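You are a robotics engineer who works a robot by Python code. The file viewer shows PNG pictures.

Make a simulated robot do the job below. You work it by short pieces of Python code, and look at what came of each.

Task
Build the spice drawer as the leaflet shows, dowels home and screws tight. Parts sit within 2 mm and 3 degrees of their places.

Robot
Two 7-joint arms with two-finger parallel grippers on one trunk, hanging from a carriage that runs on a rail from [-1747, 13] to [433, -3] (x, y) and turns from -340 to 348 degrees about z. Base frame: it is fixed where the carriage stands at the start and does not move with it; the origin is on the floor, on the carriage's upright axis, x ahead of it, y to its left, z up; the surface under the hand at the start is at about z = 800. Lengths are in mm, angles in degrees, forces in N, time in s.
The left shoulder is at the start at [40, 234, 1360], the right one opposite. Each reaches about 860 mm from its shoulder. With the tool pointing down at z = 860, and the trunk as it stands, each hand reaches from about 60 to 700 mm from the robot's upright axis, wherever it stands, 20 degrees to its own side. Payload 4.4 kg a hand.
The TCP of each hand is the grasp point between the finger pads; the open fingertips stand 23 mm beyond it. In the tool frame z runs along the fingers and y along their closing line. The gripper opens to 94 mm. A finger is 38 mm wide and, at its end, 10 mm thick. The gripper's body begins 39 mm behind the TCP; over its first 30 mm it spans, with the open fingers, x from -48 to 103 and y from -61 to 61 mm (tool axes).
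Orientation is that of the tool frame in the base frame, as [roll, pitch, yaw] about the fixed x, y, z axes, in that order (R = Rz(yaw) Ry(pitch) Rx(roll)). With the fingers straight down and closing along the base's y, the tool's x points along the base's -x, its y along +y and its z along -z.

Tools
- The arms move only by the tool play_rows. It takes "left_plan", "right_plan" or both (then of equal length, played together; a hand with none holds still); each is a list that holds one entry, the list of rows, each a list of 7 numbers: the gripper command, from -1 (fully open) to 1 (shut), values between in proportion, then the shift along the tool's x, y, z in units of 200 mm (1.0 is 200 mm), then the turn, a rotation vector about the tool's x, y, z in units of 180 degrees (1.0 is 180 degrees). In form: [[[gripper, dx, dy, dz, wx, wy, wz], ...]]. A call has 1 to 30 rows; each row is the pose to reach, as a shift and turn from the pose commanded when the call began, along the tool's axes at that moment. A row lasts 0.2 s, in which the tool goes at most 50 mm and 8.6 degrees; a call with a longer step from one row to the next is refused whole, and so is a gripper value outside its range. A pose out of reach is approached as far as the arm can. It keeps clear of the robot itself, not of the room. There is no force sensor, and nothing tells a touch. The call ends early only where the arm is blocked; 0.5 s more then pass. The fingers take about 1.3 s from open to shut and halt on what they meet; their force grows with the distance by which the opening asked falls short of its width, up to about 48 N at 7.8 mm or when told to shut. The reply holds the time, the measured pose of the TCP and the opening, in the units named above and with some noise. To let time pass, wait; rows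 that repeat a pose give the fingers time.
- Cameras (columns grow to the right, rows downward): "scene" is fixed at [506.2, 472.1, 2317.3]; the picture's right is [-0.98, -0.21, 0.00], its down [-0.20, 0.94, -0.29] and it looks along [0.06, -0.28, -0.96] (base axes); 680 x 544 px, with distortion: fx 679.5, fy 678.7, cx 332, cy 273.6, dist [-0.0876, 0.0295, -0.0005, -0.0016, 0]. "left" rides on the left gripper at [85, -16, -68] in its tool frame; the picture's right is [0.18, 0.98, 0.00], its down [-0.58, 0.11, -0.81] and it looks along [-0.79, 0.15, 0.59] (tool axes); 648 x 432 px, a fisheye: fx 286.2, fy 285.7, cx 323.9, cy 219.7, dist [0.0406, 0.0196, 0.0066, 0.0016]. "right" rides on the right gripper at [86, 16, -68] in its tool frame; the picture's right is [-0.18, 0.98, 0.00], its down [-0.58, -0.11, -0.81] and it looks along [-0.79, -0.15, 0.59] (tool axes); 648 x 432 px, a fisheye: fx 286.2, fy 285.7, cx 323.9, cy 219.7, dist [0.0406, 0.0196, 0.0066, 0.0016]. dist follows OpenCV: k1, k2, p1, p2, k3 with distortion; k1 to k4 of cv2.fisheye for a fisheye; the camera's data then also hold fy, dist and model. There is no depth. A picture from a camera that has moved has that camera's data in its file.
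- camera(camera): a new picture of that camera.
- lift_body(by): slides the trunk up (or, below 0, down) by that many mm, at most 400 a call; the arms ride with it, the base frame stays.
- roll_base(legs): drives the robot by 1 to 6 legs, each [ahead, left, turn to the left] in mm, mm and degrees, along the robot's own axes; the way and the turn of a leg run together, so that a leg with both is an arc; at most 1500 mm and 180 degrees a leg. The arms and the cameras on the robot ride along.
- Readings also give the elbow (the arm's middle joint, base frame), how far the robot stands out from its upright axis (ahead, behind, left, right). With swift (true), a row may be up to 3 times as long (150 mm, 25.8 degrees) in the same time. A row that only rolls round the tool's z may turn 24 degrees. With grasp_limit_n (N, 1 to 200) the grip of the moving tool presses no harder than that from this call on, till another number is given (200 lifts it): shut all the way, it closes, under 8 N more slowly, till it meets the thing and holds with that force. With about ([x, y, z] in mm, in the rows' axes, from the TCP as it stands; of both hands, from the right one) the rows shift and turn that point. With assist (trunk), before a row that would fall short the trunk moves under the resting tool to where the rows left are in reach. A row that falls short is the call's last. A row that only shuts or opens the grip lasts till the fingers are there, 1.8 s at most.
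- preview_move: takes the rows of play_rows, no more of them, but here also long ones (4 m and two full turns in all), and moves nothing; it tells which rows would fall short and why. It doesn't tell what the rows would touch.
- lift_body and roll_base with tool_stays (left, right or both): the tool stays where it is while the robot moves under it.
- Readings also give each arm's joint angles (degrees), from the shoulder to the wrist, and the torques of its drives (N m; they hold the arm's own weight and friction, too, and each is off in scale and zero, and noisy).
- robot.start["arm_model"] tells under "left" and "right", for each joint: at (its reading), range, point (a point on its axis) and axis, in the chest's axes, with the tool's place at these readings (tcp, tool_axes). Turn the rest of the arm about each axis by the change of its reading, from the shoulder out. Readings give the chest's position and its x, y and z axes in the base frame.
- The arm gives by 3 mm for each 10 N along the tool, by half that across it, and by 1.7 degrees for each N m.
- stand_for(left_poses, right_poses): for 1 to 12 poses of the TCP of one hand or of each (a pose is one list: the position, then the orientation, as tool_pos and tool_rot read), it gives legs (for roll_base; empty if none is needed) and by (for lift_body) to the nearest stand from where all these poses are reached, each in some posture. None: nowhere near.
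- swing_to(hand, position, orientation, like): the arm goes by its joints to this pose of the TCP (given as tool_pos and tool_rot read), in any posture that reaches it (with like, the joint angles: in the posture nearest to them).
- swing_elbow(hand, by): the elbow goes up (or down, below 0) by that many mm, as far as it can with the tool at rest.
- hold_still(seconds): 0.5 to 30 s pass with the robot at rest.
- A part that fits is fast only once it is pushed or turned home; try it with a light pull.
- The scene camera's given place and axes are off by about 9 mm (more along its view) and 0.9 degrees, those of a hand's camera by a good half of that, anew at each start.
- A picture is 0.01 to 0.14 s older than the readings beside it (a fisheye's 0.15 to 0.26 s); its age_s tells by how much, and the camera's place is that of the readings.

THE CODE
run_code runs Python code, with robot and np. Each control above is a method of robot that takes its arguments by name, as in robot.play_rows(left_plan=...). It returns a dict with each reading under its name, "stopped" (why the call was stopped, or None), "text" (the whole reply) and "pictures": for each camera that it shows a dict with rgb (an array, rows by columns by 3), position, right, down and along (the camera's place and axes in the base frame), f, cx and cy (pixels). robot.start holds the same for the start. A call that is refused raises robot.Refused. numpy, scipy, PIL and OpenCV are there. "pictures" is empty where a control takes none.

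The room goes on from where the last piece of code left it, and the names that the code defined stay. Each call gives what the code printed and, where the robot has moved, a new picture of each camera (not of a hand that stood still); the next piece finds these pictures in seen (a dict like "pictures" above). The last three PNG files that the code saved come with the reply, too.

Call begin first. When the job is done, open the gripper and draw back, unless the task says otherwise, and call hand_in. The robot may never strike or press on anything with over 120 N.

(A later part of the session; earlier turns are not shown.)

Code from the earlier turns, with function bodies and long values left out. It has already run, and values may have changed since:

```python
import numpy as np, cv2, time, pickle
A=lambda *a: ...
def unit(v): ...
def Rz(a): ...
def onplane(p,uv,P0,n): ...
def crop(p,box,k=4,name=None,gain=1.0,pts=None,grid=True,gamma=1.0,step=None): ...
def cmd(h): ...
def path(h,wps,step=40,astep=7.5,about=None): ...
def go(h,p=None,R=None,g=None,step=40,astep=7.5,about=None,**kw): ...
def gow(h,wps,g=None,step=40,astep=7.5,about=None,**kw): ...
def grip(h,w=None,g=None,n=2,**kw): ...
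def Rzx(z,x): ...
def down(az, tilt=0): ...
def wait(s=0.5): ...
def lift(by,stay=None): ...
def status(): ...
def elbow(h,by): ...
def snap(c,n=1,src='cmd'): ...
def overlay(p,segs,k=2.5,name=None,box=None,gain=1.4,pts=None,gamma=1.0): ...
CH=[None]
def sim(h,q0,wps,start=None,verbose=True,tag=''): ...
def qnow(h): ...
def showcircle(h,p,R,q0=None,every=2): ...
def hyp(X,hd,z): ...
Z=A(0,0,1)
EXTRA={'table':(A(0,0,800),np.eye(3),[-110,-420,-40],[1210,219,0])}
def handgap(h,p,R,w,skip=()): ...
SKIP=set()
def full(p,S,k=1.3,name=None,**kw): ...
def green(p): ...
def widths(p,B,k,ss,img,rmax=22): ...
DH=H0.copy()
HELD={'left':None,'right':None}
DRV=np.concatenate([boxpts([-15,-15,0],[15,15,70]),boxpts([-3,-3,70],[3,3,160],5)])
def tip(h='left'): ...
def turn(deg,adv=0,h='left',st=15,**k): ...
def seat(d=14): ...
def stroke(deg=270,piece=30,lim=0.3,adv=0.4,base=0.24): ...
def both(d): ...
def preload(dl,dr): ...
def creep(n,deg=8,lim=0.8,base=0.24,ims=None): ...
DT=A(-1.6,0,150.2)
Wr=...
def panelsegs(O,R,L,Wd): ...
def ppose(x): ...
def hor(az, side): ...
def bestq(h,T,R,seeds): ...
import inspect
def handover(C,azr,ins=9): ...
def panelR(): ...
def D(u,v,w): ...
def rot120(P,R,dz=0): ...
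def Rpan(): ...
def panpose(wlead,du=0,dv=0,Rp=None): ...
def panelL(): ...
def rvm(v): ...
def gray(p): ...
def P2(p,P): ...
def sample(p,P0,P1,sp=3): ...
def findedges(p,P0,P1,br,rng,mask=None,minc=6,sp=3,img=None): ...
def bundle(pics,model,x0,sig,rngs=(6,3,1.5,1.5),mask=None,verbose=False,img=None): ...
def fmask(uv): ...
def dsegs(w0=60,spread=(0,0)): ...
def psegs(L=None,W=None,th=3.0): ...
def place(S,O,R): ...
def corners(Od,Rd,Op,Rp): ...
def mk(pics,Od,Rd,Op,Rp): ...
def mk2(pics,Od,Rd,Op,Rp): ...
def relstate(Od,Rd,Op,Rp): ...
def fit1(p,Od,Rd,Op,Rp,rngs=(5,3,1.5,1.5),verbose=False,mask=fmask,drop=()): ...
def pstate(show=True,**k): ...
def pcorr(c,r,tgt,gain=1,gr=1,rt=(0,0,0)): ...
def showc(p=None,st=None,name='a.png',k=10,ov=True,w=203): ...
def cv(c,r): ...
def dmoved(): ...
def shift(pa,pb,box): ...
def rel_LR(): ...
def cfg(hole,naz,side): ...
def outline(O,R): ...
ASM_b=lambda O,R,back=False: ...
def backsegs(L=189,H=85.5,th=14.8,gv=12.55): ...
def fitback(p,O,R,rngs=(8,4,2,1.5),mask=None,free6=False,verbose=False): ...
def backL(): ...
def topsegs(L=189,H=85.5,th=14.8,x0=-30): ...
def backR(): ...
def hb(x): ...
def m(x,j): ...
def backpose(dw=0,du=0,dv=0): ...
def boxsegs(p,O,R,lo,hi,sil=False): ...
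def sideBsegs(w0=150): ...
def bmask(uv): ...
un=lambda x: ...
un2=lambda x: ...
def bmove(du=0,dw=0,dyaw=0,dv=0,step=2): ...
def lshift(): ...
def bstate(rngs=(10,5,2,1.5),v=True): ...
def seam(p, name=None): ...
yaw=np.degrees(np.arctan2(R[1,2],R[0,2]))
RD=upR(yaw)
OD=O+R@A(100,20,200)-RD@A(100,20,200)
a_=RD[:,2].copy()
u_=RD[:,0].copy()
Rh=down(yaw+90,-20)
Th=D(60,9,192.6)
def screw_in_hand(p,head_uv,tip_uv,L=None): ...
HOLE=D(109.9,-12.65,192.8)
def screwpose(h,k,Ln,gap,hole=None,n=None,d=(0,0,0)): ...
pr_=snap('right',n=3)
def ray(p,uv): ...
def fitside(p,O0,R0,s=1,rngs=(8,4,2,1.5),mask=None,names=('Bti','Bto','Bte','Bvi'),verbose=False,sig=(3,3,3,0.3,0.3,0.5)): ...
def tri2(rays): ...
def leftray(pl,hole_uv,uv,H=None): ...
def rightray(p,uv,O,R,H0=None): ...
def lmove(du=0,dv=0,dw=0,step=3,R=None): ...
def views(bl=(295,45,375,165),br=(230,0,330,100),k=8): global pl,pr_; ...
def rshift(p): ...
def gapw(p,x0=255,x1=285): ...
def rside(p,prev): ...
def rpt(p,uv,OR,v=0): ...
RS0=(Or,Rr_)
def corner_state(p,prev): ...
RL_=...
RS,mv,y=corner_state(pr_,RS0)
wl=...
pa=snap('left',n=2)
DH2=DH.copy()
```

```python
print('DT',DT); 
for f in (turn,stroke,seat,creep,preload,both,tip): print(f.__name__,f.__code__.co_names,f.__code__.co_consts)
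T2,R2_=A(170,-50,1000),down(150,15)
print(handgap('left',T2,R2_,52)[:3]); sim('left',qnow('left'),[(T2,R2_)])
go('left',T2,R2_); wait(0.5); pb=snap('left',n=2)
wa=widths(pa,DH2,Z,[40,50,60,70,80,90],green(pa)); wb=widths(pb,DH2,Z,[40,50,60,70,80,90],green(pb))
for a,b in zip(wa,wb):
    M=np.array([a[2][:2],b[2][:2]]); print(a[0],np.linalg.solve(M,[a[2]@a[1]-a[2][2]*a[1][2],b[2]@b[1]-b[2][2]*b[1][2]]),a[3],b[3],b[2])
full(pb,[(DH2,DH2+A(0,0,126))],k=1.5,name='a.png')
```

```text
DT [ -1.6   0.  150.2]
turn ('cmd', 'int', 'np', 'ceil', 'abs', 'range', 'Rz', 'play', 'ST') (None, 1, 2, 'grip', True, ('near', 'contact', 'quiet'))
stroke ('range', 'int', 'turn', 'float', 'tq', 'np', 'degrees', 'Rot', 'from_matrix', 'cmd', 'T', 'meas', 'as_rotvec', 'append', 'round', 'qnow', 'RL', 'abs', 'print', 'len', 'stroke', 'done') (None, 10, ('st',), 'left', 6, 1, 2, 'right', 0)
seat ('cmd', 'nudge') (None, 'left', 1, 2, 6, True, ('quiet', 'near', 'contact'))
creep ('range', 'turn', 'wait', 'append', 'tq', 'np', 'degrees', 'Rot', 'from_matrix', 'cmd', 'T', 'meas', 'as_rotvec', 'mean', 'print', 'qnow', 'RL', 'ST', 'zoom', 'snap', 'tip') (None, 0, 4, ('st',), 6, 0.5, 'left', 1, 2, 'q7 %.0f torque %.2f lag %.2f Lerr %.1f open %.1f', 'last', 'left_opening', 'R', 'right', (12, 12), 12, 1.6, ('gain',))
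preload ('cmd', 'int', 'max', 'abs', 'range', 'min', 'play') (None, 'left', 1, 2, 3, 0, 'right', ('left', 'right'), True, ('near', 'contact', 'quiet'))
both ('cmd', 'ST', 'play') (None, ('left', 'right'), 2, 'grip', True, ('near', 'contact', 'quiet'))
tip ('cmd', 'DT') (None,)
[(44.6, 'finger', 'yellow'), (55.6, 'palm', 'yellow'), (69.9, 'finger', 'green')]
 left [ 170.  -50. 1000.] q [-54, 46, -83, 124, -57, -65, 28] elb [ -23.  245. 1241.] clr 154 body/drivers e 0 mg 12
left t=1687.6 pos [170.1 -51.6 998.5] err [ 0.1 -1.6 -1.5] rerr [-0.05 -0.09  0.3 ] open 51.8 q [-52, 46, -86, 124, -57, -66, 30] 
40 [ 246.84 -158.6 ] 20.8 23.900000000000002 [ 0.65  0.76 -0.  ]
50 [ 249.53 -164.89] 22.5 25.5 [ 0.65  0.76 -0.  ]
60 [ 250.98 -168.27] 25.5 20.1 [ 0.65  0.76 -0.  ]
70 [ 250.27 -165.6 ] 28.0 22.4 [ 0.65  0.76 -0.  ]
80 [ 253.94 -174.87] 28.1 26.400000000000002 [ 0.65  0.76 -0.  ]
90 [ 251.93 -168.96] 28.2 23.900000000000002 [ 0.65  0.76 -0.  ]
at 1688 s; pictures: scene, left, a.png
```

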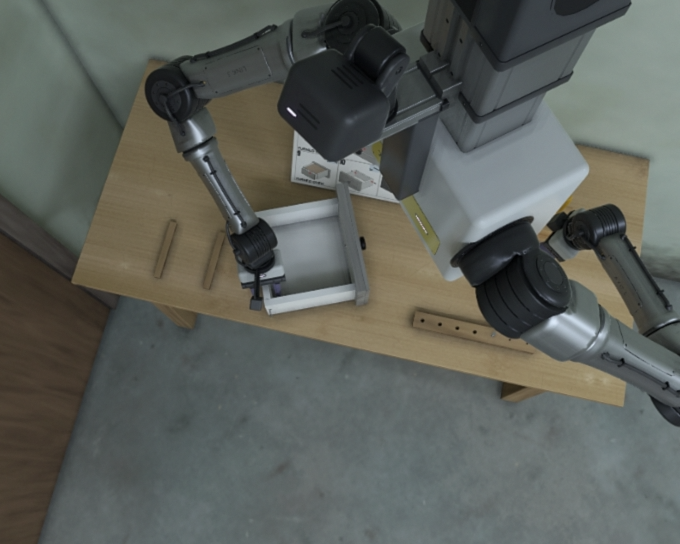

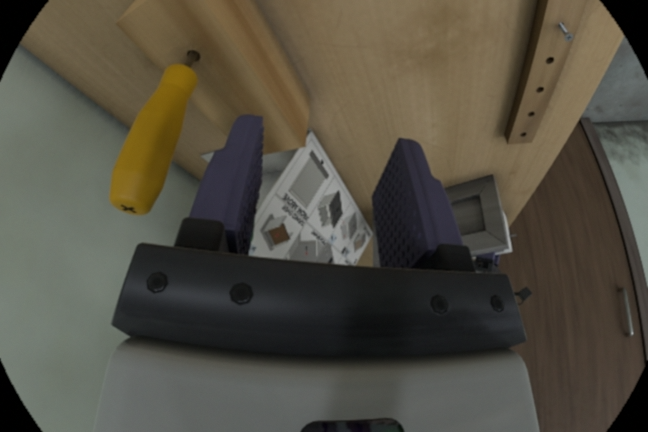

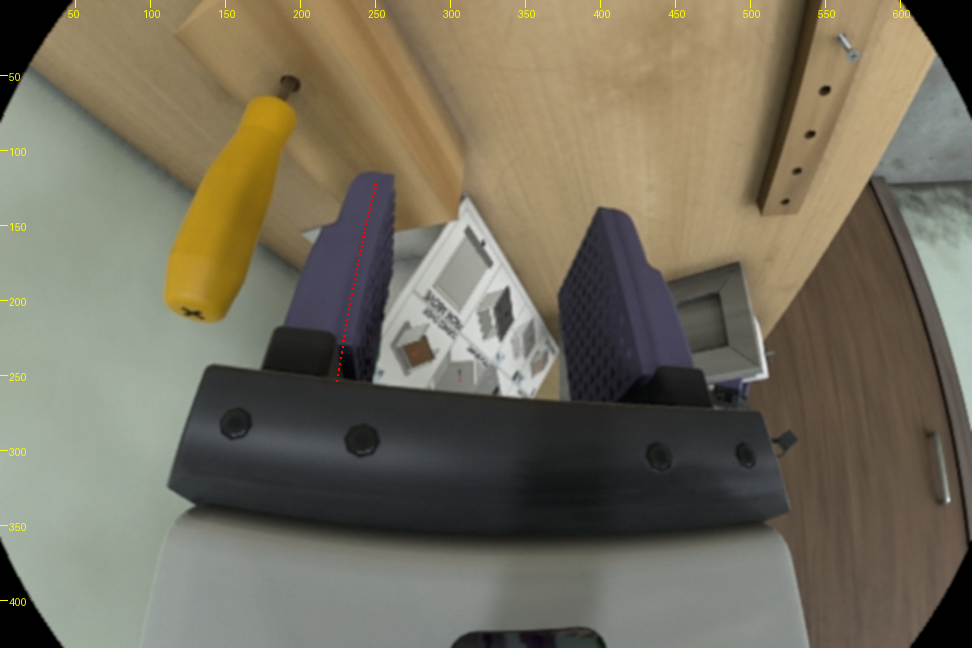

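```python
T2,R2_=A(296,-75,1005),down(58,10)
wl=[(A(225,-45,1000),down(108,10)),(T2,R2_)]
print(handgap('left',T2,R2_,52)[:3]); sim('left',qnow('left'),wl)
gow('left',wl); wait(0.5); pb=snap('left',n=2)
ss=[40,50,60,70,80,90]
wa=widths(pa,DH2,Z,ss,green(pa)); wb=widths(pb,DH2,Z,ss,green(pb))
PTS=[]
for a,b in zip(wa,wb):
    M=np.array([a[2][:2],b[2][:2]]); X=np.linalg.solve(M,[a[2][:2]@a[1][:2],b[2][:2]@b[1][:2]]); PTS.append(X); print(a[0],X,a[3],b[3],b[2])
full(pb,[(DH2,DH2+A(0,0,126))],k=1.5,name='a.png')
```

```text
[(50.6, 'finger', 'green'), (62.4, 'palm', 'green'), (94.4, 'palm', 'yellow')]
 left [ 225.  -45. 1000.] q [-39, 40, -92, 132, -36, -83, -22] elb [  22.  244. 1172.] clr 159 body/drivers e 0 mg 12
 left [ 296.  -75. 1005.] q [-24, 24, -100, 131, -19, -105, -69] elb [ 118.  201. 1087.] clr 146 body/leaflet e 0 mg 10
left t=1691.1 pos [ 297.2  -76.7 1005.7] err [ 1.2 -1.7  0.7] rerr [ 0.06 -0.27 -0.27] open 51.8 q [-25, 24, -99, 130, -20, -105, -70] 
40 [ 245.18 -154.06] 20.8 20.400000000000002 [ 0.89 -0.46  0.  ]
50 [ 245.49 -153.9 ] 22.5 23.0 [ 0.89 -0.46  0.  ]
60 [ 245.71 -153.91] 25.5 26.200000000000003 [ 0.89 -0.46  0.  ]
70 [ 245.77 -153.36] 28.0 28.6 [ 0.89 -0.46  0.  ]
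80 [ 245.88 -152.93] 28.1 29.0 [ 0.89 -0.46  0.  ]
90 [ 245.91 -152.56] 28.2 29.700000000000003 [ 0.89 -0.46  0.  ]
at 1692 s; pictures: scene, left, a.png
```

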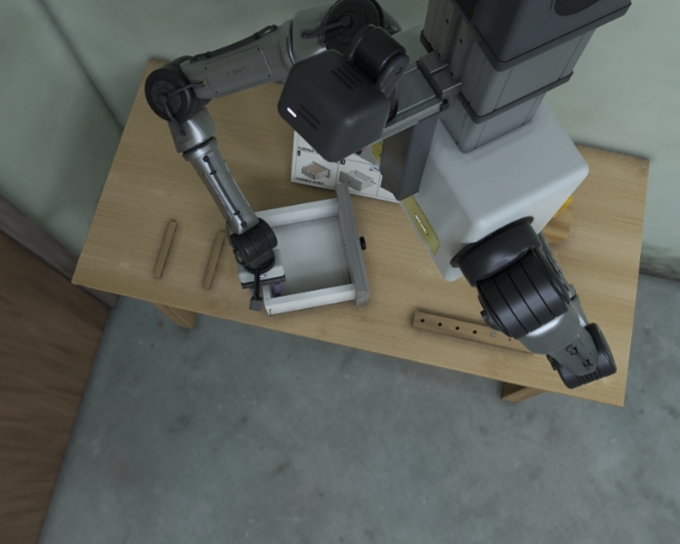

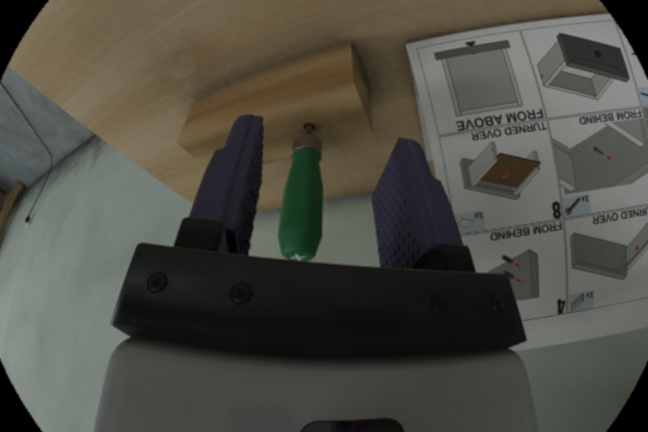

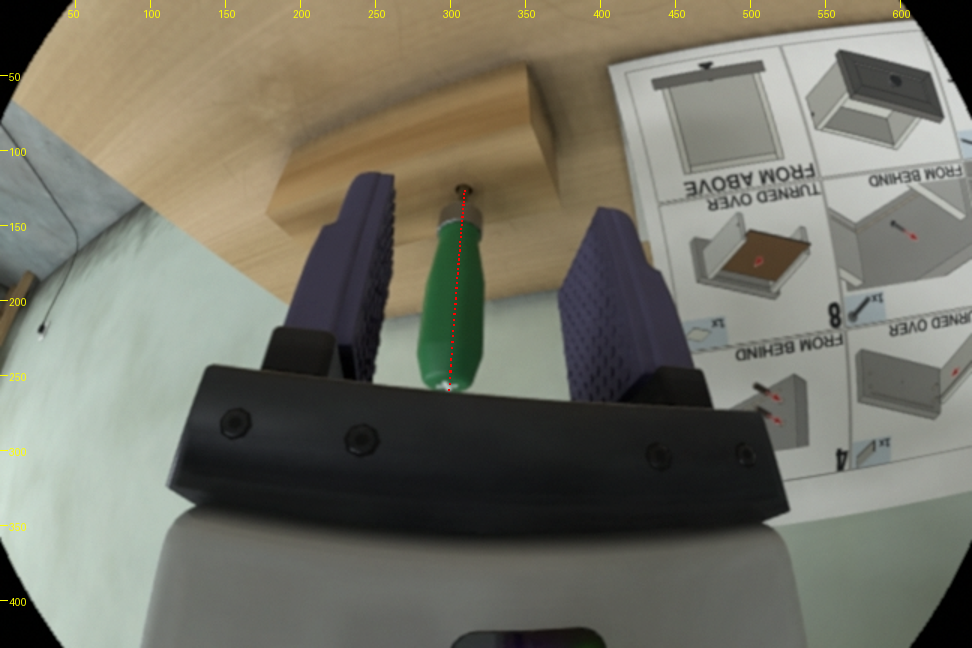

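```python
kd=unit(A(0.015,0.030,1)); Pd=A(246.0,-152.7,959.5)
Rd_=Rzx(-kd,Rz(106)@A(1,0,0))
wl=[(A(270,-100,1035),down(85,5)),(Pd+kd*72,Rd_)]
sim('left',qnow('left'),wl+[(Pd,Rd_)])
gow('left',wl,near=True)
SKIP.add('green')
go('left',Pd+kd*20,Rd_,near=True,step=10,contact=True); wait(0.5); pa=snap('left',n=2)
B0=Pd-kd*89.4
w_=widths(pa,B0,kd,[35,45,55,65,75],green(pa))
for a in w_: print(a[0],np.round((a[1]-B0-kd*a[0])@a[2],2),a[3])
print(RL_.T@0 if False else '')
overlay(pa,[(B0,B0+kd*126)],k=4,box=(220,20,440,270),name='a.png')
```

```text
left [ 270. -100. 1035.] q [-36, 24, -99, 129, -37, -103, -47] elb [  69.  161. 1125.] clr 147 body/leaflet e 0 mg 11
 left [ 247. -151. 1031.] q [-44, 20, -97, 119, -46, -100, -25] elb [  52.  112. 1152.] clr 123 body/leaflet e 0 mg 13
 left [ 246. -153.  960.] q [-40, 20, -94, 109, -40, -91, -21] elb [  67.  124. 1134.] clr 89 body/leaflet e 0 mg 19
left t=1693.5 pos [ 246.1 -153.3 1030. ] err [-0.98 -2.76 -1.46] rerr [-0.05 -0.12  0.17] open 51.8 q [-45, 20, -96, 118, -46, -100, -26] 
left t=1695.2 pos [ 246.5 -153.1  977.6] err [ 0.2  -1.   -1.89] rerr [ 0.07 -0.19 -0.03] open 51.8 q [-42, 20, -94, 112, -41, -93, -22] 
35 -0.6 23.400000000000002
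45 -0.75 22.700000000000003
55 -0.7 26.0
65 -0.55 28.700000000000003
75 -0.5 29.0
at 1696 s; pictures: scene, left, a.png
```

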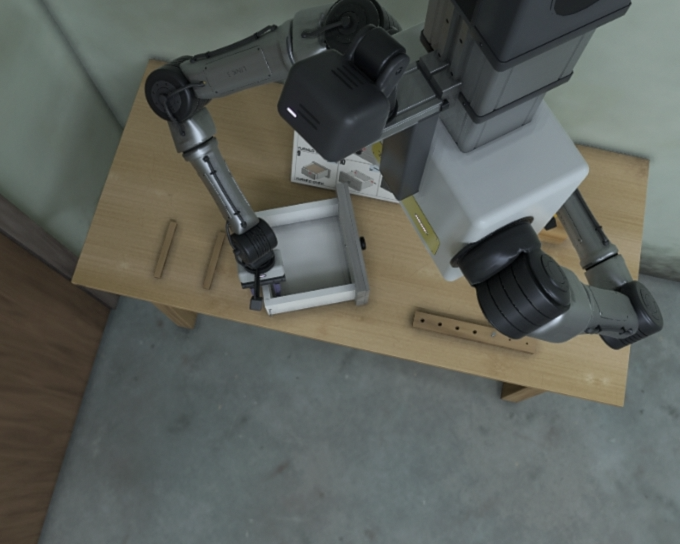

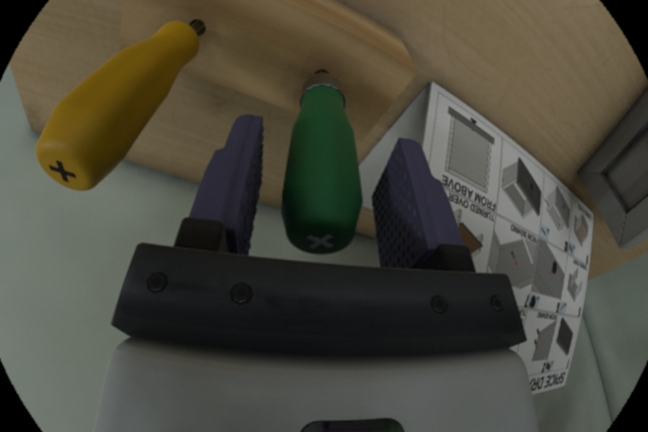

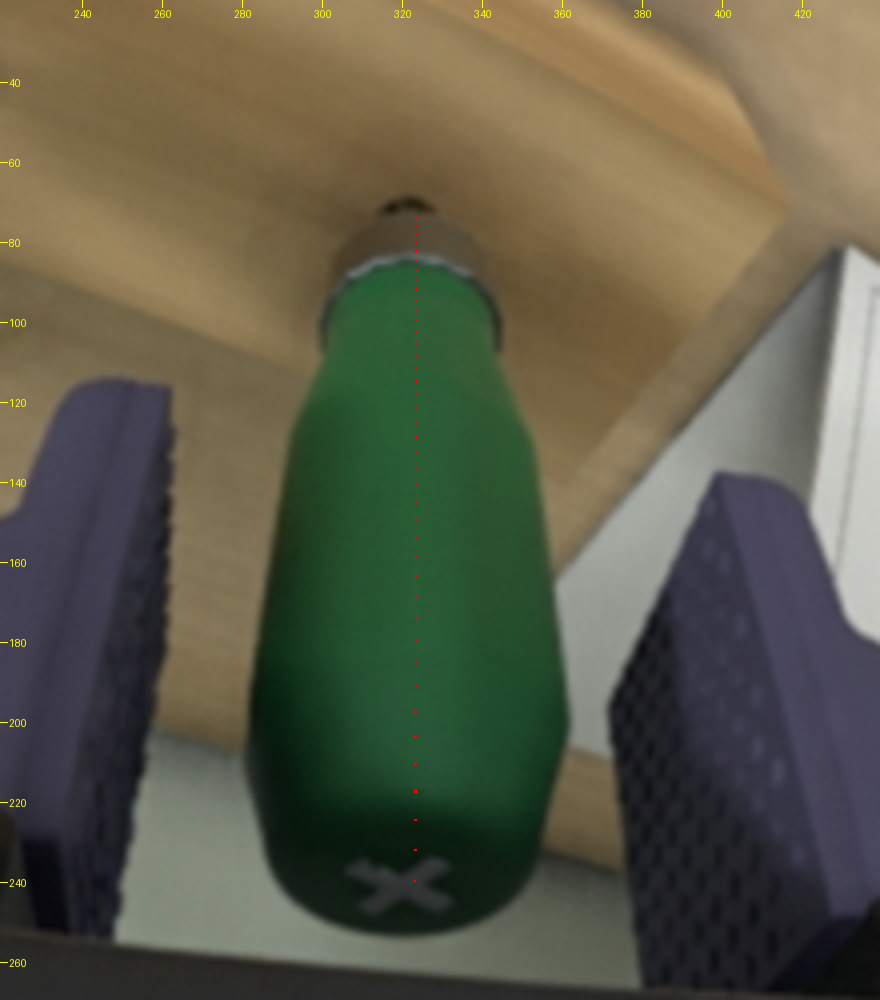

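```python
Pd2=Pd-0.7*w_[0][2]
go('left',Pd2,Rd_,near=True,step=4,contact=True)
grip('left',w=35,near=True,contact=True,quiet=True)
grip('left',g=1,n=5,near=True,contact=True,grasp_limit_n=200)
go('left',Pd2+kd*30,Rd_,near=True,step=5,contact=True,quiet=True)
go('left',Pd2+kd*90,Rd_,near=True,step=10,contact=True)
HELD['left']=DRV
EXTRA_green=EXTRA.pop('green'); SKIP.discard('green')
wait(0.5); pa=snap('left',n=3)
pL,RL_=cmd('left'); print(P2(pa,pL+RL_@A(0,0,154)),P2(pa,pL+RL_@A(0,0,150)))
crop(pa,(280,20,370,130),k=8,gain=1.6,name='a.png')
```

```text
left t=1697.3 pos [ 245.6 -155.4  958.6] err [ 0.23 -2.39 -0.92] rerr [ 0.07 -0.19 -0.03] open 51.8 q [-41, 19, -93, 109, -40, -91, -22] 
left t=1700.1 pos [ 245.7 -155.6  958.5] err [ 0.33 -2.59 -1.02] rerr [ 0.07 -0.19 -0.03] open 27.1 q [-41, 19, -93, 109, -40, -91, -22] 
left t=1703.5 pos [ 246.5 -150.8 1049.4] err [-0.22 -0.49 -0.07] rerr [ 0.36 -0.1   0.17] open 27.1 q [-46, 19, -98, 120, -48, -102, -26] 
[[323.61  50.38]] [[323.61  52.17]]
at 1704 s; pictures: scene, left, a.png
```

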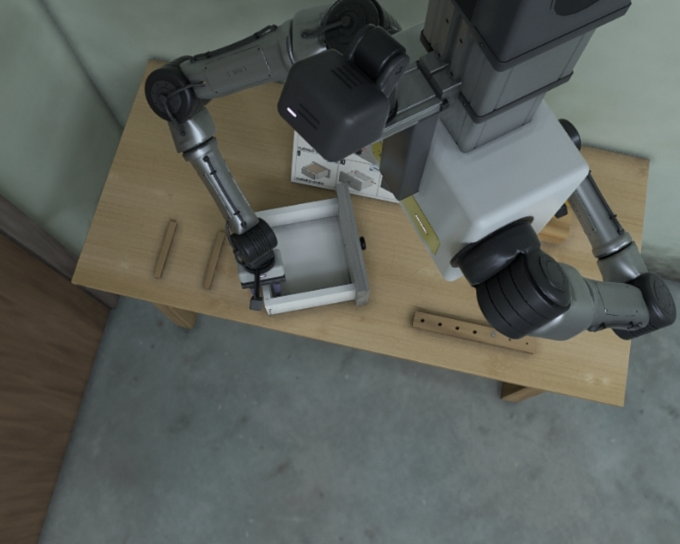

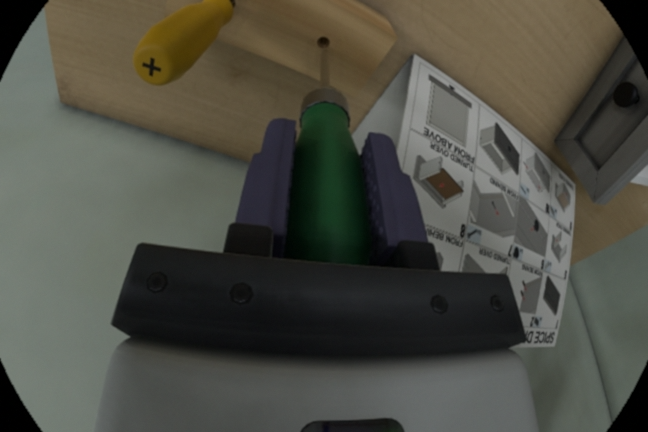

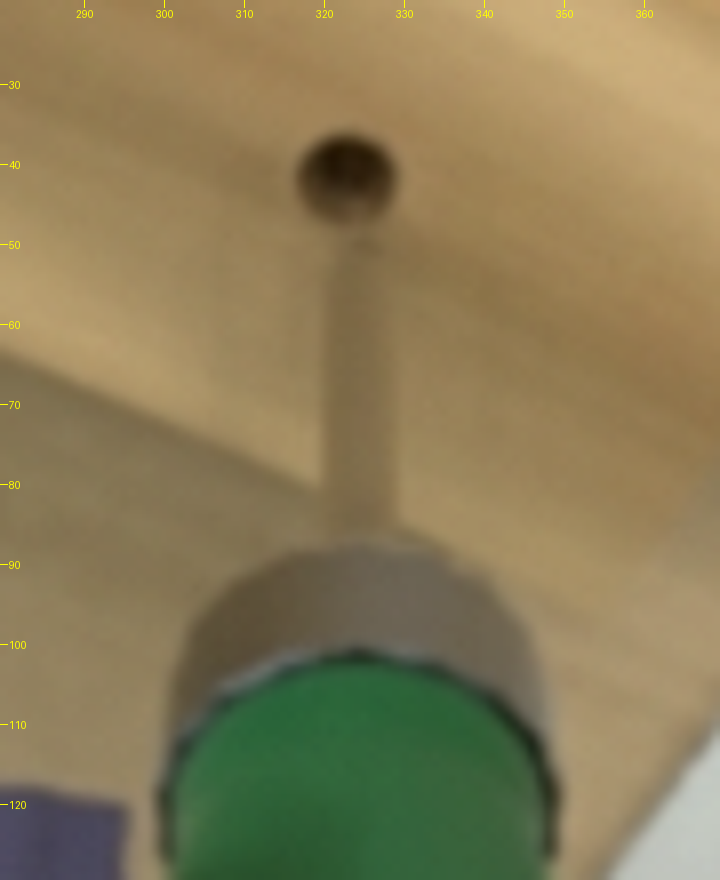

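```python
wl=[Wr[4],Wr[3],Wr[2],Wr[1],(A(590,400,965),Wr[0][1])]
sim('left',qnow('left'),wl)
m=999
for P,R in path('left',wl,step=25,astep=6):
    g=handgap('left',P,R,28)[0]
    if g[0]<45: print(np.round(P),g)
```

```text
left [ 230.  -70. 1050.] q [-42, 34, -97, 133, -45, -96, -23] elb [  22.  196. 1170.] clr 169 body/leaflet e 0 mg 11
 left [215.  80. 995.] q [-11, 73, -100, 132, -11, -13, -14] elb [  61.  448. 1276.] clr 147 cam/table e 0 mg 3
 left [330. 240. 975.] q [60, 69, -146, 120, -3, 25, 8] elb [ 181.  540. 1311.] clr 128 cam/table e 0 mg 1
 left [500. 340. 975.] q [69, 53, -138, 100, 6, 48, 22] elb [ 294.  560. 1300.] clr 156 cam/table e 0 mg 2
 left [590. 400. 965.] q [70, 37, -142, 75, 22, 71, 67] elb [ 392.  544. 1279.] clr 209 cam/table e 0 mg 5
[ 243. -130. 1050.] (17.6, 'held', 'block')
[ 238. -110. 1050.] (18.3, 'held', 'block')
[ 234.  -90. 1050.] (27.3, 'held', 'block')
[ 230.  -70. 1050.] (42.5, 'held', 'block')
[ 228.  -51. 1043.] (44.7, 'held', 'block')
at 1704 s; pictures: none, as the robot has not moved
```

```python
gow('left',wl[:1],near=True,step=25)
gow('left',wl[1:3],step=25,astep=6)
status()
gow('left',wl[3:],step=25,astep=6)
status()
Tt=HOLE+u_*(154+30)
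for z in (1410,1350):
    hyp(430,40,z); print(z); showcircle('left',Tt,Rzx(-u_,Z),qnow('left'))
CH[0]=None
```

```text
left t=1705.2 pos [ 231.1  -72.9 1050. ] err [ 1.1 -2.9  0. ] rerr [-0.19 -0.07  0.  ] open 27.1 q [-43, 33, -97, 133, -45, -96, -23] 
left t=1708.8 pos [330.9 238.1 976. ] err [ 0.9 -1.9  1. ] rerr [ 0.02 -0.04 -0.11] open 27.1 q [59, 69, -145, 120, -6, 24, 10] 
left t=1708.8 pos [330.9 238.1 976. ] err [ 0.9 -1.9  1. ] rerr [ 0.02 -0.04 -0.11] open 27.1 q [59, 69, -145, 120, -6, 24, 10] 
   elbow [175.9, 536.9, 1310.8] tq [3.53, 7.67, 2.83, 5.76, -0.11, 0.9, 0.16]
right t=1708.8 pos [749.6 140.2 871.6] err [-0.51 -1.   -0.1 ] rerr [ 0.02 -0.3   0.01] open 36.1 q [60, 31, -123, 103, 34, -37, -150] 
   elbow [933.6, -100.8, 1228.6] tq [13.23, -0.3, 4.97, 4.04, -0.03, 0.06, -0.36]
robot [430.6, -2.7, 40.0] chest [428.9, -3.9, 1408.0]
left t=1712.4 pos [591.  397.5 965.8] err [ 1.  -2.5  0.8] rerr [ 0.11 -0.2   0.32] open 27.1 q [61, 43, -124, 76, 7, 68, 76] 
left t=1712.4 pos [591.  397.5 965.8] err [ 1.  -2.5  0.8] rerr [ 0.11 -0.2   0.32] open 27.1 q [61, 43, -124, 76, 7, 68, 76] 
   elbow [348.4, 541.4, 1255.9] tq [15.66, 5.03, 7.36, 2.19, 0.37, 0.73, 0.21]
right t=1712.4 pos [749.6 140.4 871.5] err [-0.51 -0.8  -0.2 ] rerr [ 0.06 -0.38 -0.02] open 36.1 q [60, 31, -123, 103, 34, -37, -150] 
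   elbow [933.6, -100.8, 1228.6] tq [13.3, -0.99, 4.2, 3.74, 0.12, 0.12, -0.29]
robot [430.6, -2.7, 40.0] chest [429.8, -4.7, 1410.7]
1410
1350
at 1712 s; pictures: scene, left
```

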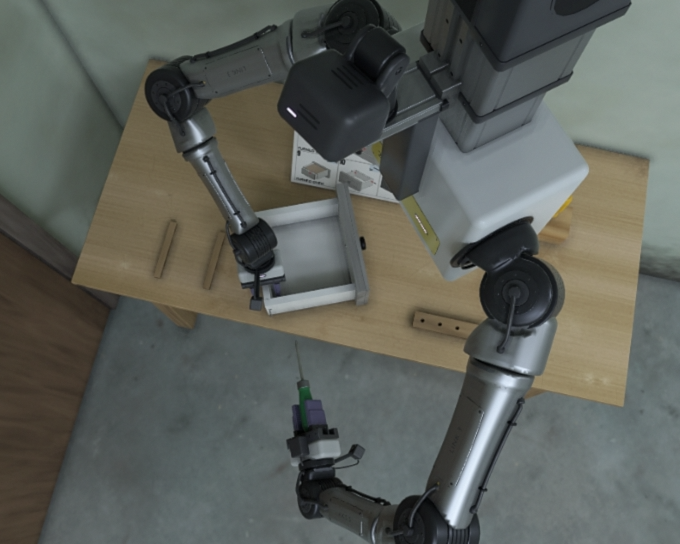

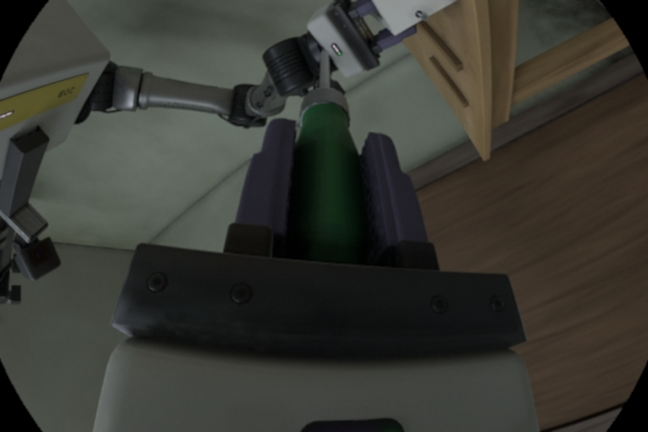

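```python
R0=Rzx(-u_,cmd('left')[1][:,0]); print(np.round(R0,2))
for z in (1410,1350,1310):
    hyp(430,40,z); print(z); showcircle('left',Tt,R0,qnow('left'))
CH[0]=None
```

```text
[[-0.65  0.65  0.4 ]
 [-0.28  0.28 -0.92]
 [-0.7  -0.71 -0.  ]]
1410
   [46, 11, -144, 26, 37, 93, 71] [ 466.  404. 1134.] 151 cam/table mg 3
   [43, 14, -127, 26, 21, 91, 74] [ 453.  405. 1129.] 151 cam/table mg 20
   [40, 15, -110, 26, 5, 90, 78] [ 442.  404. 1122.] 151 cam/table mg 24
   [37, 16, -93, 26, -11, 90, 82] [ 432.  399. 1114.] 151 cam/table mg 24
   [33, 16, -75, 26, -27, 92, 86] [ 425.  391. 1106.] 151 cam/table mg 23
   [30, 14, -58, 26, -43, 94, 89] [ 420.  381. 1099.] 151 cam/table mg 21
   [27, 12, -41, 26, -59, 97, 91] [ 420.  369. 1092.] 151 cam/table mg 18
   [25, 9, -24, 26, -75, 101, 93] [ 423.  357. 1087.] 151 cam/table mg 14
   [24, 6, -8, 26, -91, 105, 93] [ 429.  345. 1083.] 151 cam/table mg 10
   [25, 2, 9, 26, -108, 109, 93] [ 438.  335. 1083.] 151 cam/table mg 6
   [26, -1, 25, 26, -125, 112, 91] [ 449.  327. 1084.] 151 cam/table mg 3
1350
   [60, 21, -143, 55, 34, 80, 66] [ 463.  480. 1149.] 151 cam/table mg 4
   [55, 26, -127, 55, 20, 77, 72] [ 431.  484. 1133.] 151 cam/table mg 20
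   [48, 29, -111, 55, 5, 75, 80] [ 402.  479. 1115.] 151 cam/table mg 36
   [42, 30, -95, 55, -9, 76, 87] [ 379.  468. 1094.] 151 cam/table mg 39
   [34, 30, -78, 55, -23, 77, 94] [ 360.  450. 1073.] 151 cam/table mg 38
   [28, 28, -62, 55, -37, 81, 100] [ 348.  426. 1051.] 151 cam/table mg 34
   [22, 24, -45, 55, -51, 86, 106] [ 343.  397. 1031.] 151 cam/table mg 29
   [17, 18, -29, 55, -65, 93, 110] [ 347.  364. 1013.] 151 cam/table mg 22
   [14, 11, -13, 55, -79, 101, 113] [ 361.  330. 1001.] 148 elbow/table mg 14
   [14, 4, 2, 55, -94, 109, 113] [384. 298. 995.] 129 elbow/table mg 6
1310
   [66, 25, -143, 67, 33, 75, 65] [ 455.  507. 1147.] 151 cam/table mg 4
   [60, 30, -127, 67, 19, 72, 73] [ 418.  511. 1126.] 151 cam/table mg 20
   [53, 34, -112, 67, 5, 70, 81] [ 386.  506. 1104.] 151 cam/table mg 35
   [45, 36, -96, 67, -8, 70, 90] [ 360.  493. 1079.] 151 cam/table mg 45
   [37, 35, -80, 67, -21, 72, 98] [ 339.  474. 1054.] 151 cam/table mg 43
   [28, 33, -63, 67, -35, 76, 105] [ 324.  448. 1028.] 151 cam/table mg 39
   [21, 29, -47, 67, -48, 81, 112] [ 317.  416. 1002.] 151 cam/table mg 34
   [16, 23, -32, 67, -61, 89, 117] [320. 378. 979.] 151 cam/table mg 26
   [12, 15, -16, 67, -74, 98, 121] [335. 337. 960.] 117 elbow/table mg 17
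   [11, 6, -1, 67, -87, 107, 122] [361. 297. 950.] 87 elbow/table mg 8
at 1712 s; pictures: none, as the robot has not moved
```

```python
pR,RR=cmd('right')
go('right',pR+A(0,0,75),RR,near=True,step=10,quiet=True)
lift(-68)
Rup=Rzx(-u_,Z)
Ta=HOLE+u_*(154+16+25)
wl=[(Ta+u_*10+A(0,0,20),Rzx(-u_,-a_)),(Ta,Rup)]
sim('left',qnow('left'),wl)
gow('left',wl,step=25)
go('right',Th+A(0,0,0.5)+u_*2,Rh,near=True,step=5)
status()
```

```text
chest [428.9, -3.8, 1342.5] None
 left [649. 375. 870.] q [60, 29, -131, 61, 22, 77, 117] elb [ 422.  506. 1153.] clr 180 body/table e 0 mg 16
 left [653. 366. 850.] q [64, 26, -146, 72, 48, 69, 171] elb [ 440.  508. 1169.] clr 161 body/table e 67 mg 1
Traceback (most recent call last):
  File "code326", line 8, in <module>
    gow('left',wl,step=25)
    ~~~^^^^^^^^^^^^^^^^^^^
Stop: guard: left row 16/19 out of reach e=31.9 q=[  63.   24. -146.   64.   41.   76.  171.]
at 1716 s; pictures: scene, right, left
```

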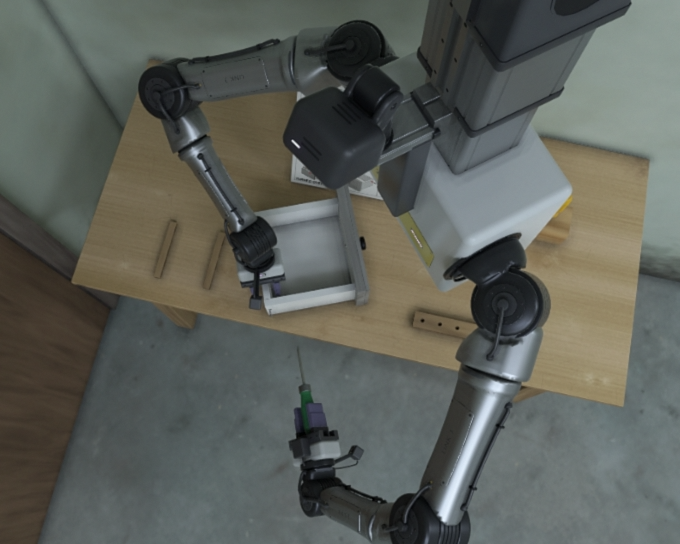

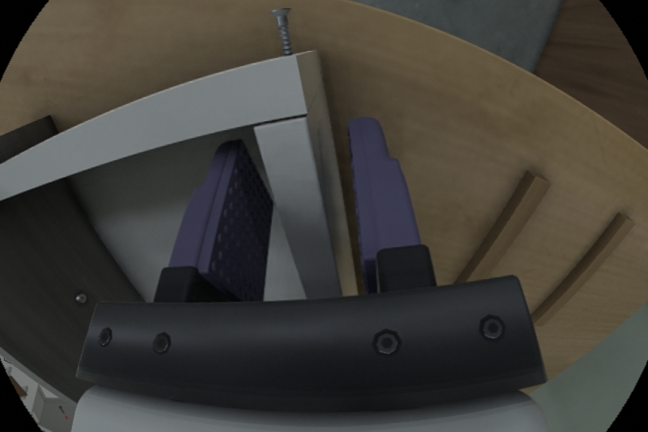

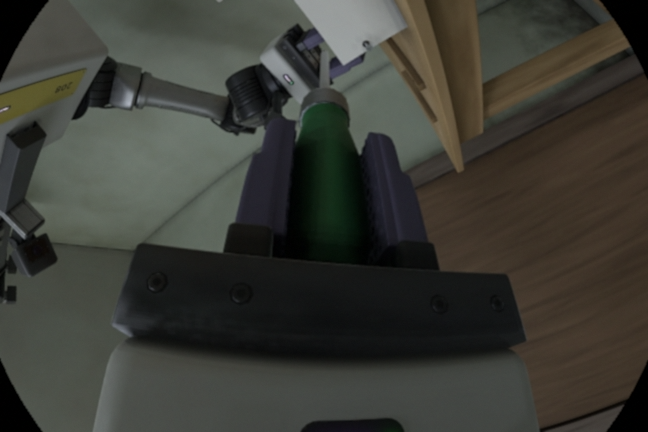

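```python
go('right',Th+A(0,0,0.5)+u_*2,Rh,near=True,step=4)
go('left',Ta,R0,step=20)
elbow('left',-60)
status()
wait(0.5)
views(bl=(290,10,370,100),br=(210,0,330,150),k=6)
```

```text
right t=1716.7 pos [749.3 142.9 870.6] err [-0.01 -0.13 -1.6 ] rerr [ 0.2   0.29 -0.02] open 36.1 q [67, 34, -122, 114, 38, -42, -149] 
left t=1718.2 pos [652.9 365.3 849.2] err [-0.18 -0.76 -0.85] rerr [-0.12  0.45  0.08] open 27.1 q [53, 28, -120, 56, 13, 76, 77] 
left t=1719.9 pos [652.3 365.1 849.7] err [-0.78 -0.96 -0.35] rerr [0.01 0.51 0.12] open 27.1 q [33, 31, -75, 56, -26, 78, 96] 
  elbow [349.4, 452.3, 1064.7] None
left t=1719.9 pos [652.3 365.1 849.7] err [-0.78 -0.96 -0.35] rerr [0.01 0.51 0.12] open 27.1 q [33, 31, -75, 56, -26, 78, 96] 
   elbow [349.4, 452.3, 1064.7] tq [14.86, 5.19, 6.77, 4.9, 0.68, 0.52, 0.15]
right t=1719.9 pos [749.  143.  870.6] err [-0.31 -0.03 -1.6 ] rerr [ 0.29  0.33 -0.02] open 36.1 q [67, 34, -122, 114, 38, -42, -149] 
   elbow [957.6, -112.3, 1199.9] tq [14.02, -1.2, 5.07, 4.03, -0.01, -0.18, -0.16]
robot [430.6, -2.7, 40.0] chest [428.8, -3.8, 1342.2]
at 1720 s; pictures: scene, right, left, a.png
```

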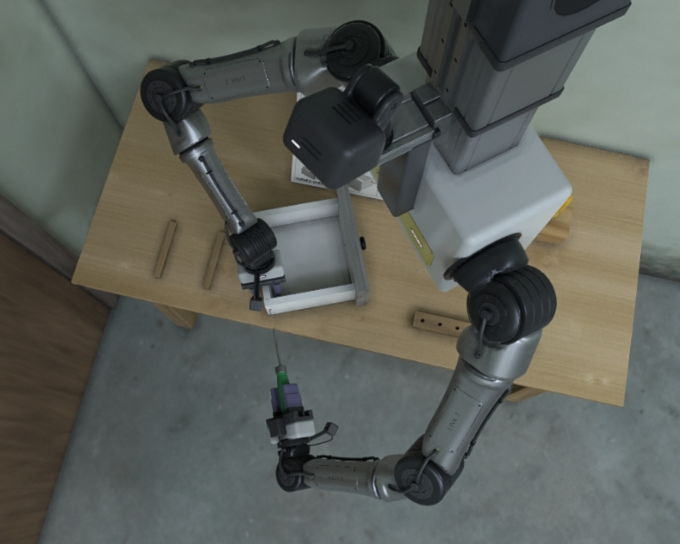

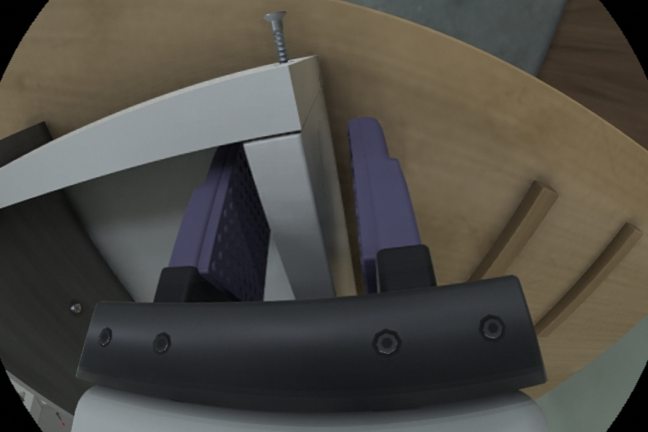

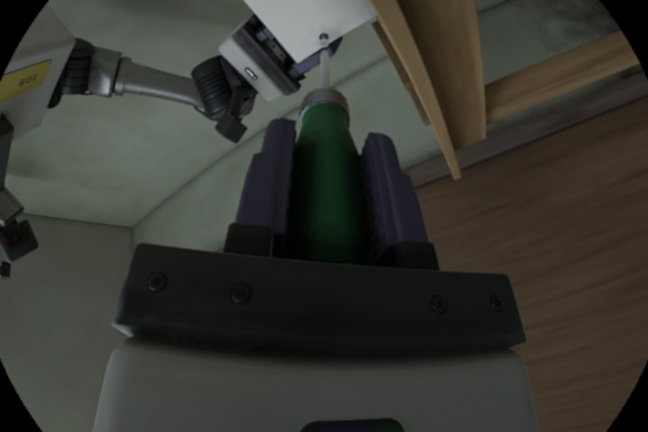

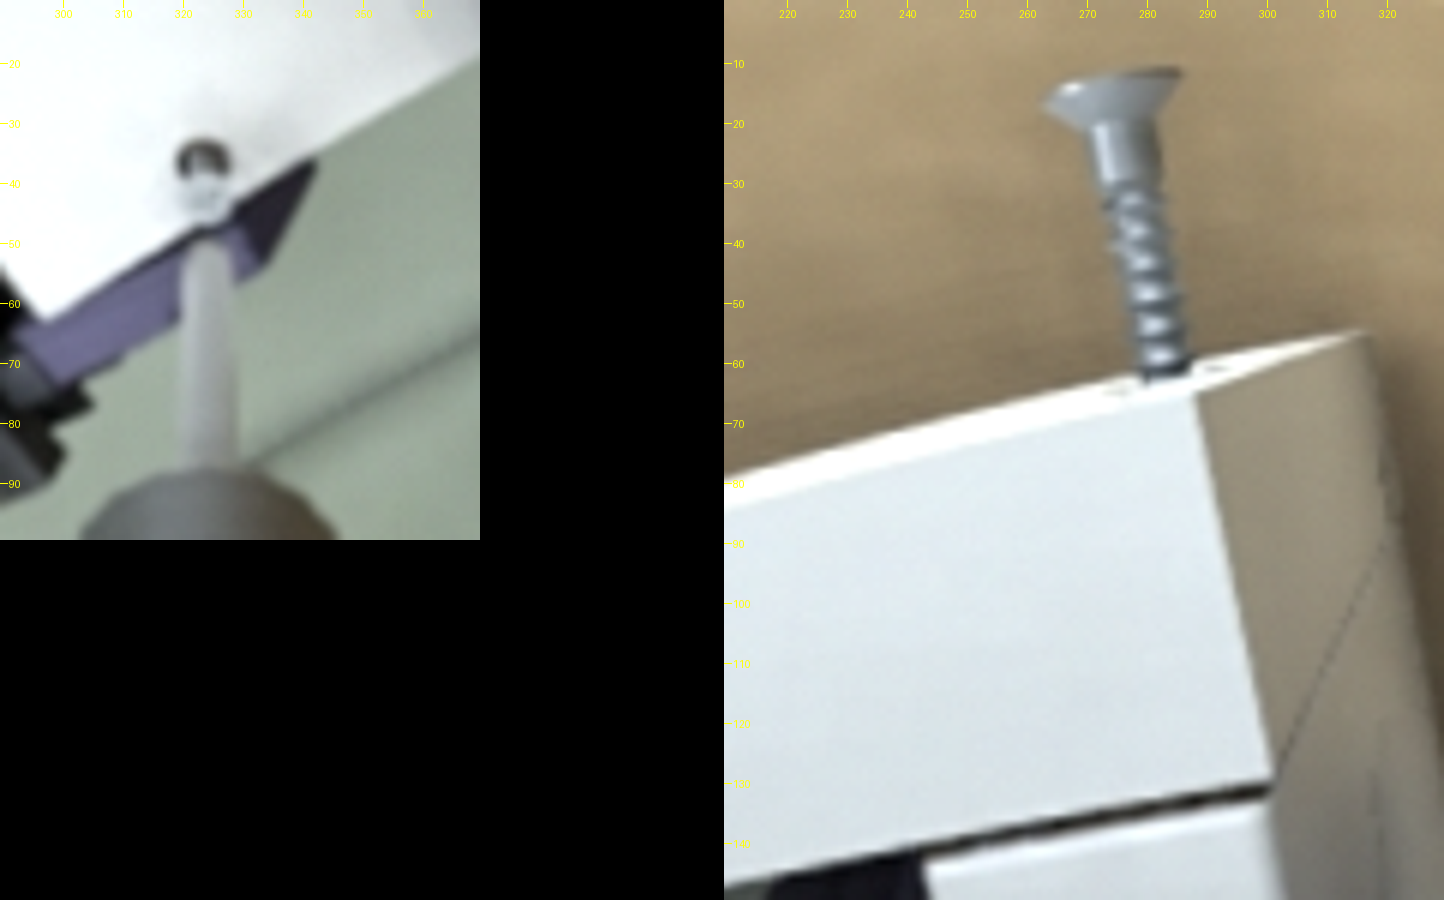

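```python
Rh=down(yaw+90,-25); Th=D(63.5,14.5,192.6)
print(handgap('right',Th,Rh,30)[:4])
go('right',Th,Rh,near=True,step=3,astep=2); wait(0.5)
def backrel(p,prev,v=True):
    (O,R),x,e,n=fitside(p,*prev,names=('Bti','Bto','Bte'),sig=(3,3,1,0.2,0.2,0.5),mask=lambda uv:np.zeros(len(uv),bool),rngs=(8,4,2,1.5))
    def S(y):
        w=lambda u:y[1]+np.radians(y[2])*(u-94.5)
        return place([(A(94.5+y[0],22.25,187+y[1]),A(94.5+y[0],22.25,198.5+y[1]),A(-1,0,0),'te'),(A(20,22.25,185.7+w(20)),A(92,22.25,185.7+w(92)),A(0,0,1),'ti'),(A(20,22.25,200.1+w(20)),A(92,22.25,200.1+w(92)),A(0,0,-1),'to')],O,R)
    y,e2,n2=bundle([p],lambda y,j:S(y),np.zeros(3),[2,2,2],rngs=(5,2,1.5),mask=lambda uv:uv[:,1]>285)
    pR,RR=cmd('right'); loc=R.T@(pR-O); yw=np.degrees(np.arctan2(*(R.T@np.cross(RR[:,1],Z))[[2,0]]*np.sign((R.T@np.cross(RR[:,1],Z))[0])))
    if v: print('back du,dw,yaw',np.round(y,2),'| tcp uvw',np.round(loc,1),'tool yaw %.2f'%yw,'| side moved',np.round(RD.T@x[:3],1),round(e,2),round(e2,2))
    return (O,R),y,loc,yw
pr_=snap('right',n=3)
RS,y0,loc,yw=backrel(pr_,(OD+A(0,0,2),RD))
full(pr_,[s[:2] for s in place(sideBsegs(),*RS)],k=1.8,name='a.png')
```

```text
[(4.7, 'finger', 'sideB'), (7.3, 'finger', 'back'), (7.3, 'palm', 'back'), (33.6, 'finger', 'bottom')]
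right t=1721.4 pos [749.9 143.8 875.8] err [ 1.18 -0.61 -1.4 ] rerr [0.08 0.33 0.04] open 36.1 q [66, 36, -121, 115, 34, -39, -149] 
back du,dw,yaw [-0.1  -0.39  0.24] | tcp uvw [ 63.8  11.6 192.3] tool yaw -0.23 | side moved [-0.3  0.9  0.4] 0.06 0.26
at 1722 s; pictures: scene, right, a.png
```

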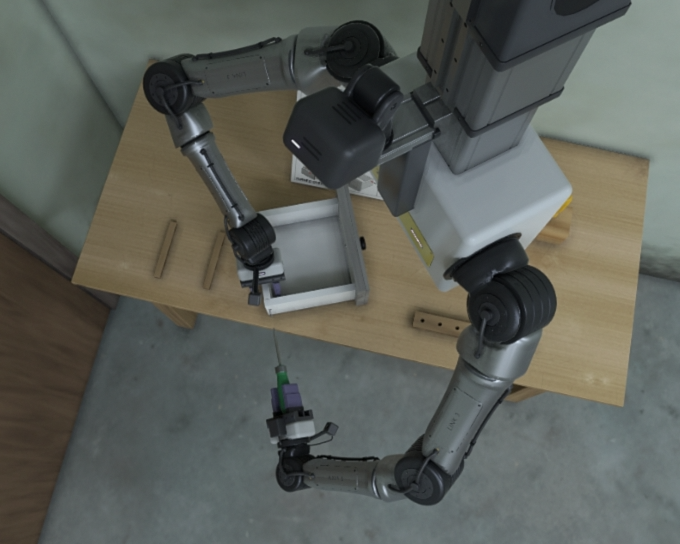

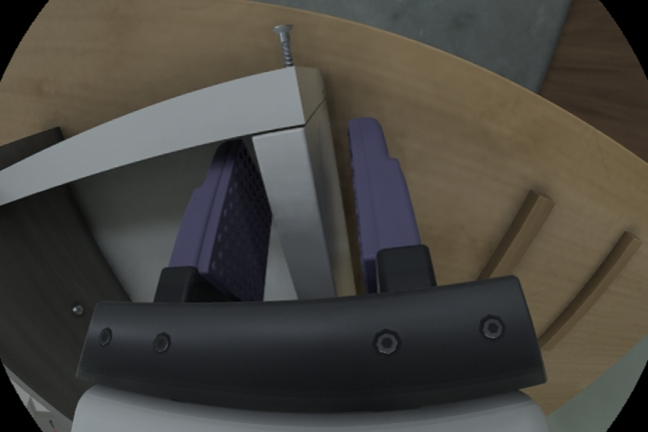

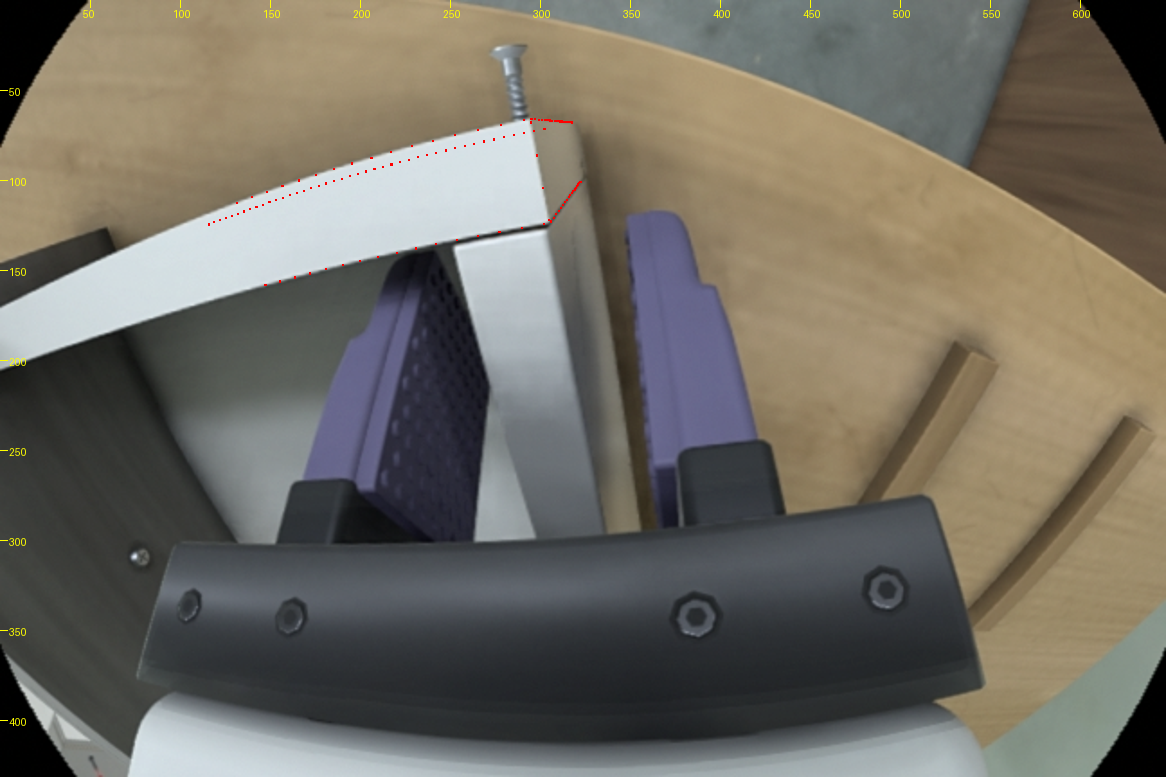

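```python
pR,RR=cmd('right')
ys=[(RR.T@(np.ravel(onplane(pr_,uv,pR+RR@A(0,0,-17.5),RR[:,2]))-pR))[1] for uv in [(193,132.5),(269.3,114.5)]]; print(ys,np.mean(ys))
want=192.9+y0[1]-np.mean(ys); print(want,loc[2])
for i in range(5):
    if abs(want-loc[2])<0.3: break
    pR,RR=cmd('right'); go('right',pR+a_*(want-loc[2])*0.7,RR,near=True,step=2,contact=True,quiet=True); wait(0.5)
    pr_=snap('right',n=2); RS,y,loc,yw=backrel(pr_,RS)
grip('right',w=19,near=True,contact=True,quiet=True)
grip('right',g=1,n=7,near=True,contact=True,quiet=True,grasp_limit_n=6); wait(0.5)
pr_=snap('right',n=2); RS,y,loc,yw=backrel(pr_,RS)
grip('right',g=1,n=3,near=True,contact=True,grasp_limit_n=200); wait(0.5)
pr_=snap('right',n=2); RS,y,loc,yw=backrel(pr_,RS)
crop(pr_,(220,0,350,160),k=6,gain=1.4,name='a.png')
```

```text
[np.float64(-7.628419888439275), np.float64(6.8974769483424545)] -0.3654714700484103
192.8752457901794 192.34594327765507
back du,dw,yaw [-0.1  -0.37  0.28] | tcp uvw [ 63.7  11.4 192.4] tool yaw -0.22 | side moved [0.1 0.1 0.3] 0.05 0.28
back du,dw,yaw [-0.09 -0.37  0.27] | tcp uvw [ 63.7  11.4 192.4] tool yaw -0.22 | side moved [-0.   0.   0.3] 0.05 0.28
back du,dw,yaw [-0.09 -0.35  0.24] | tcp uvw [ 64.   11.3 192.8] tool yaw -0.22 | side moved [-0.3  0.1 -0.1] 0.07 0.24
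back du,dw,yaw [-0.09  0.07 -0.17] | tcp uvw [ 63.9  11.3 192.7] tool yaw -0.15 | side moved [0.1 0.  0.1] 0.06 0.1
right t=1729.7 pos [750.2 144.2 875.5] err [ 0.49 -0.64 -1.7 ] rerr [ 0.02  0.21 -0.  ] open 14.8 q [66, 36, -121, 115, 34, -39, -149] 
back du,dw,yaw [-0.08  0.03 -0.15] | tcp uvw [ 63.9  11.3 192.7] tool yaw -0.15 | side moved [-0. -0.  0.] 0.07 0.11
at 1730 s; pictures: scene, right, a.png
```

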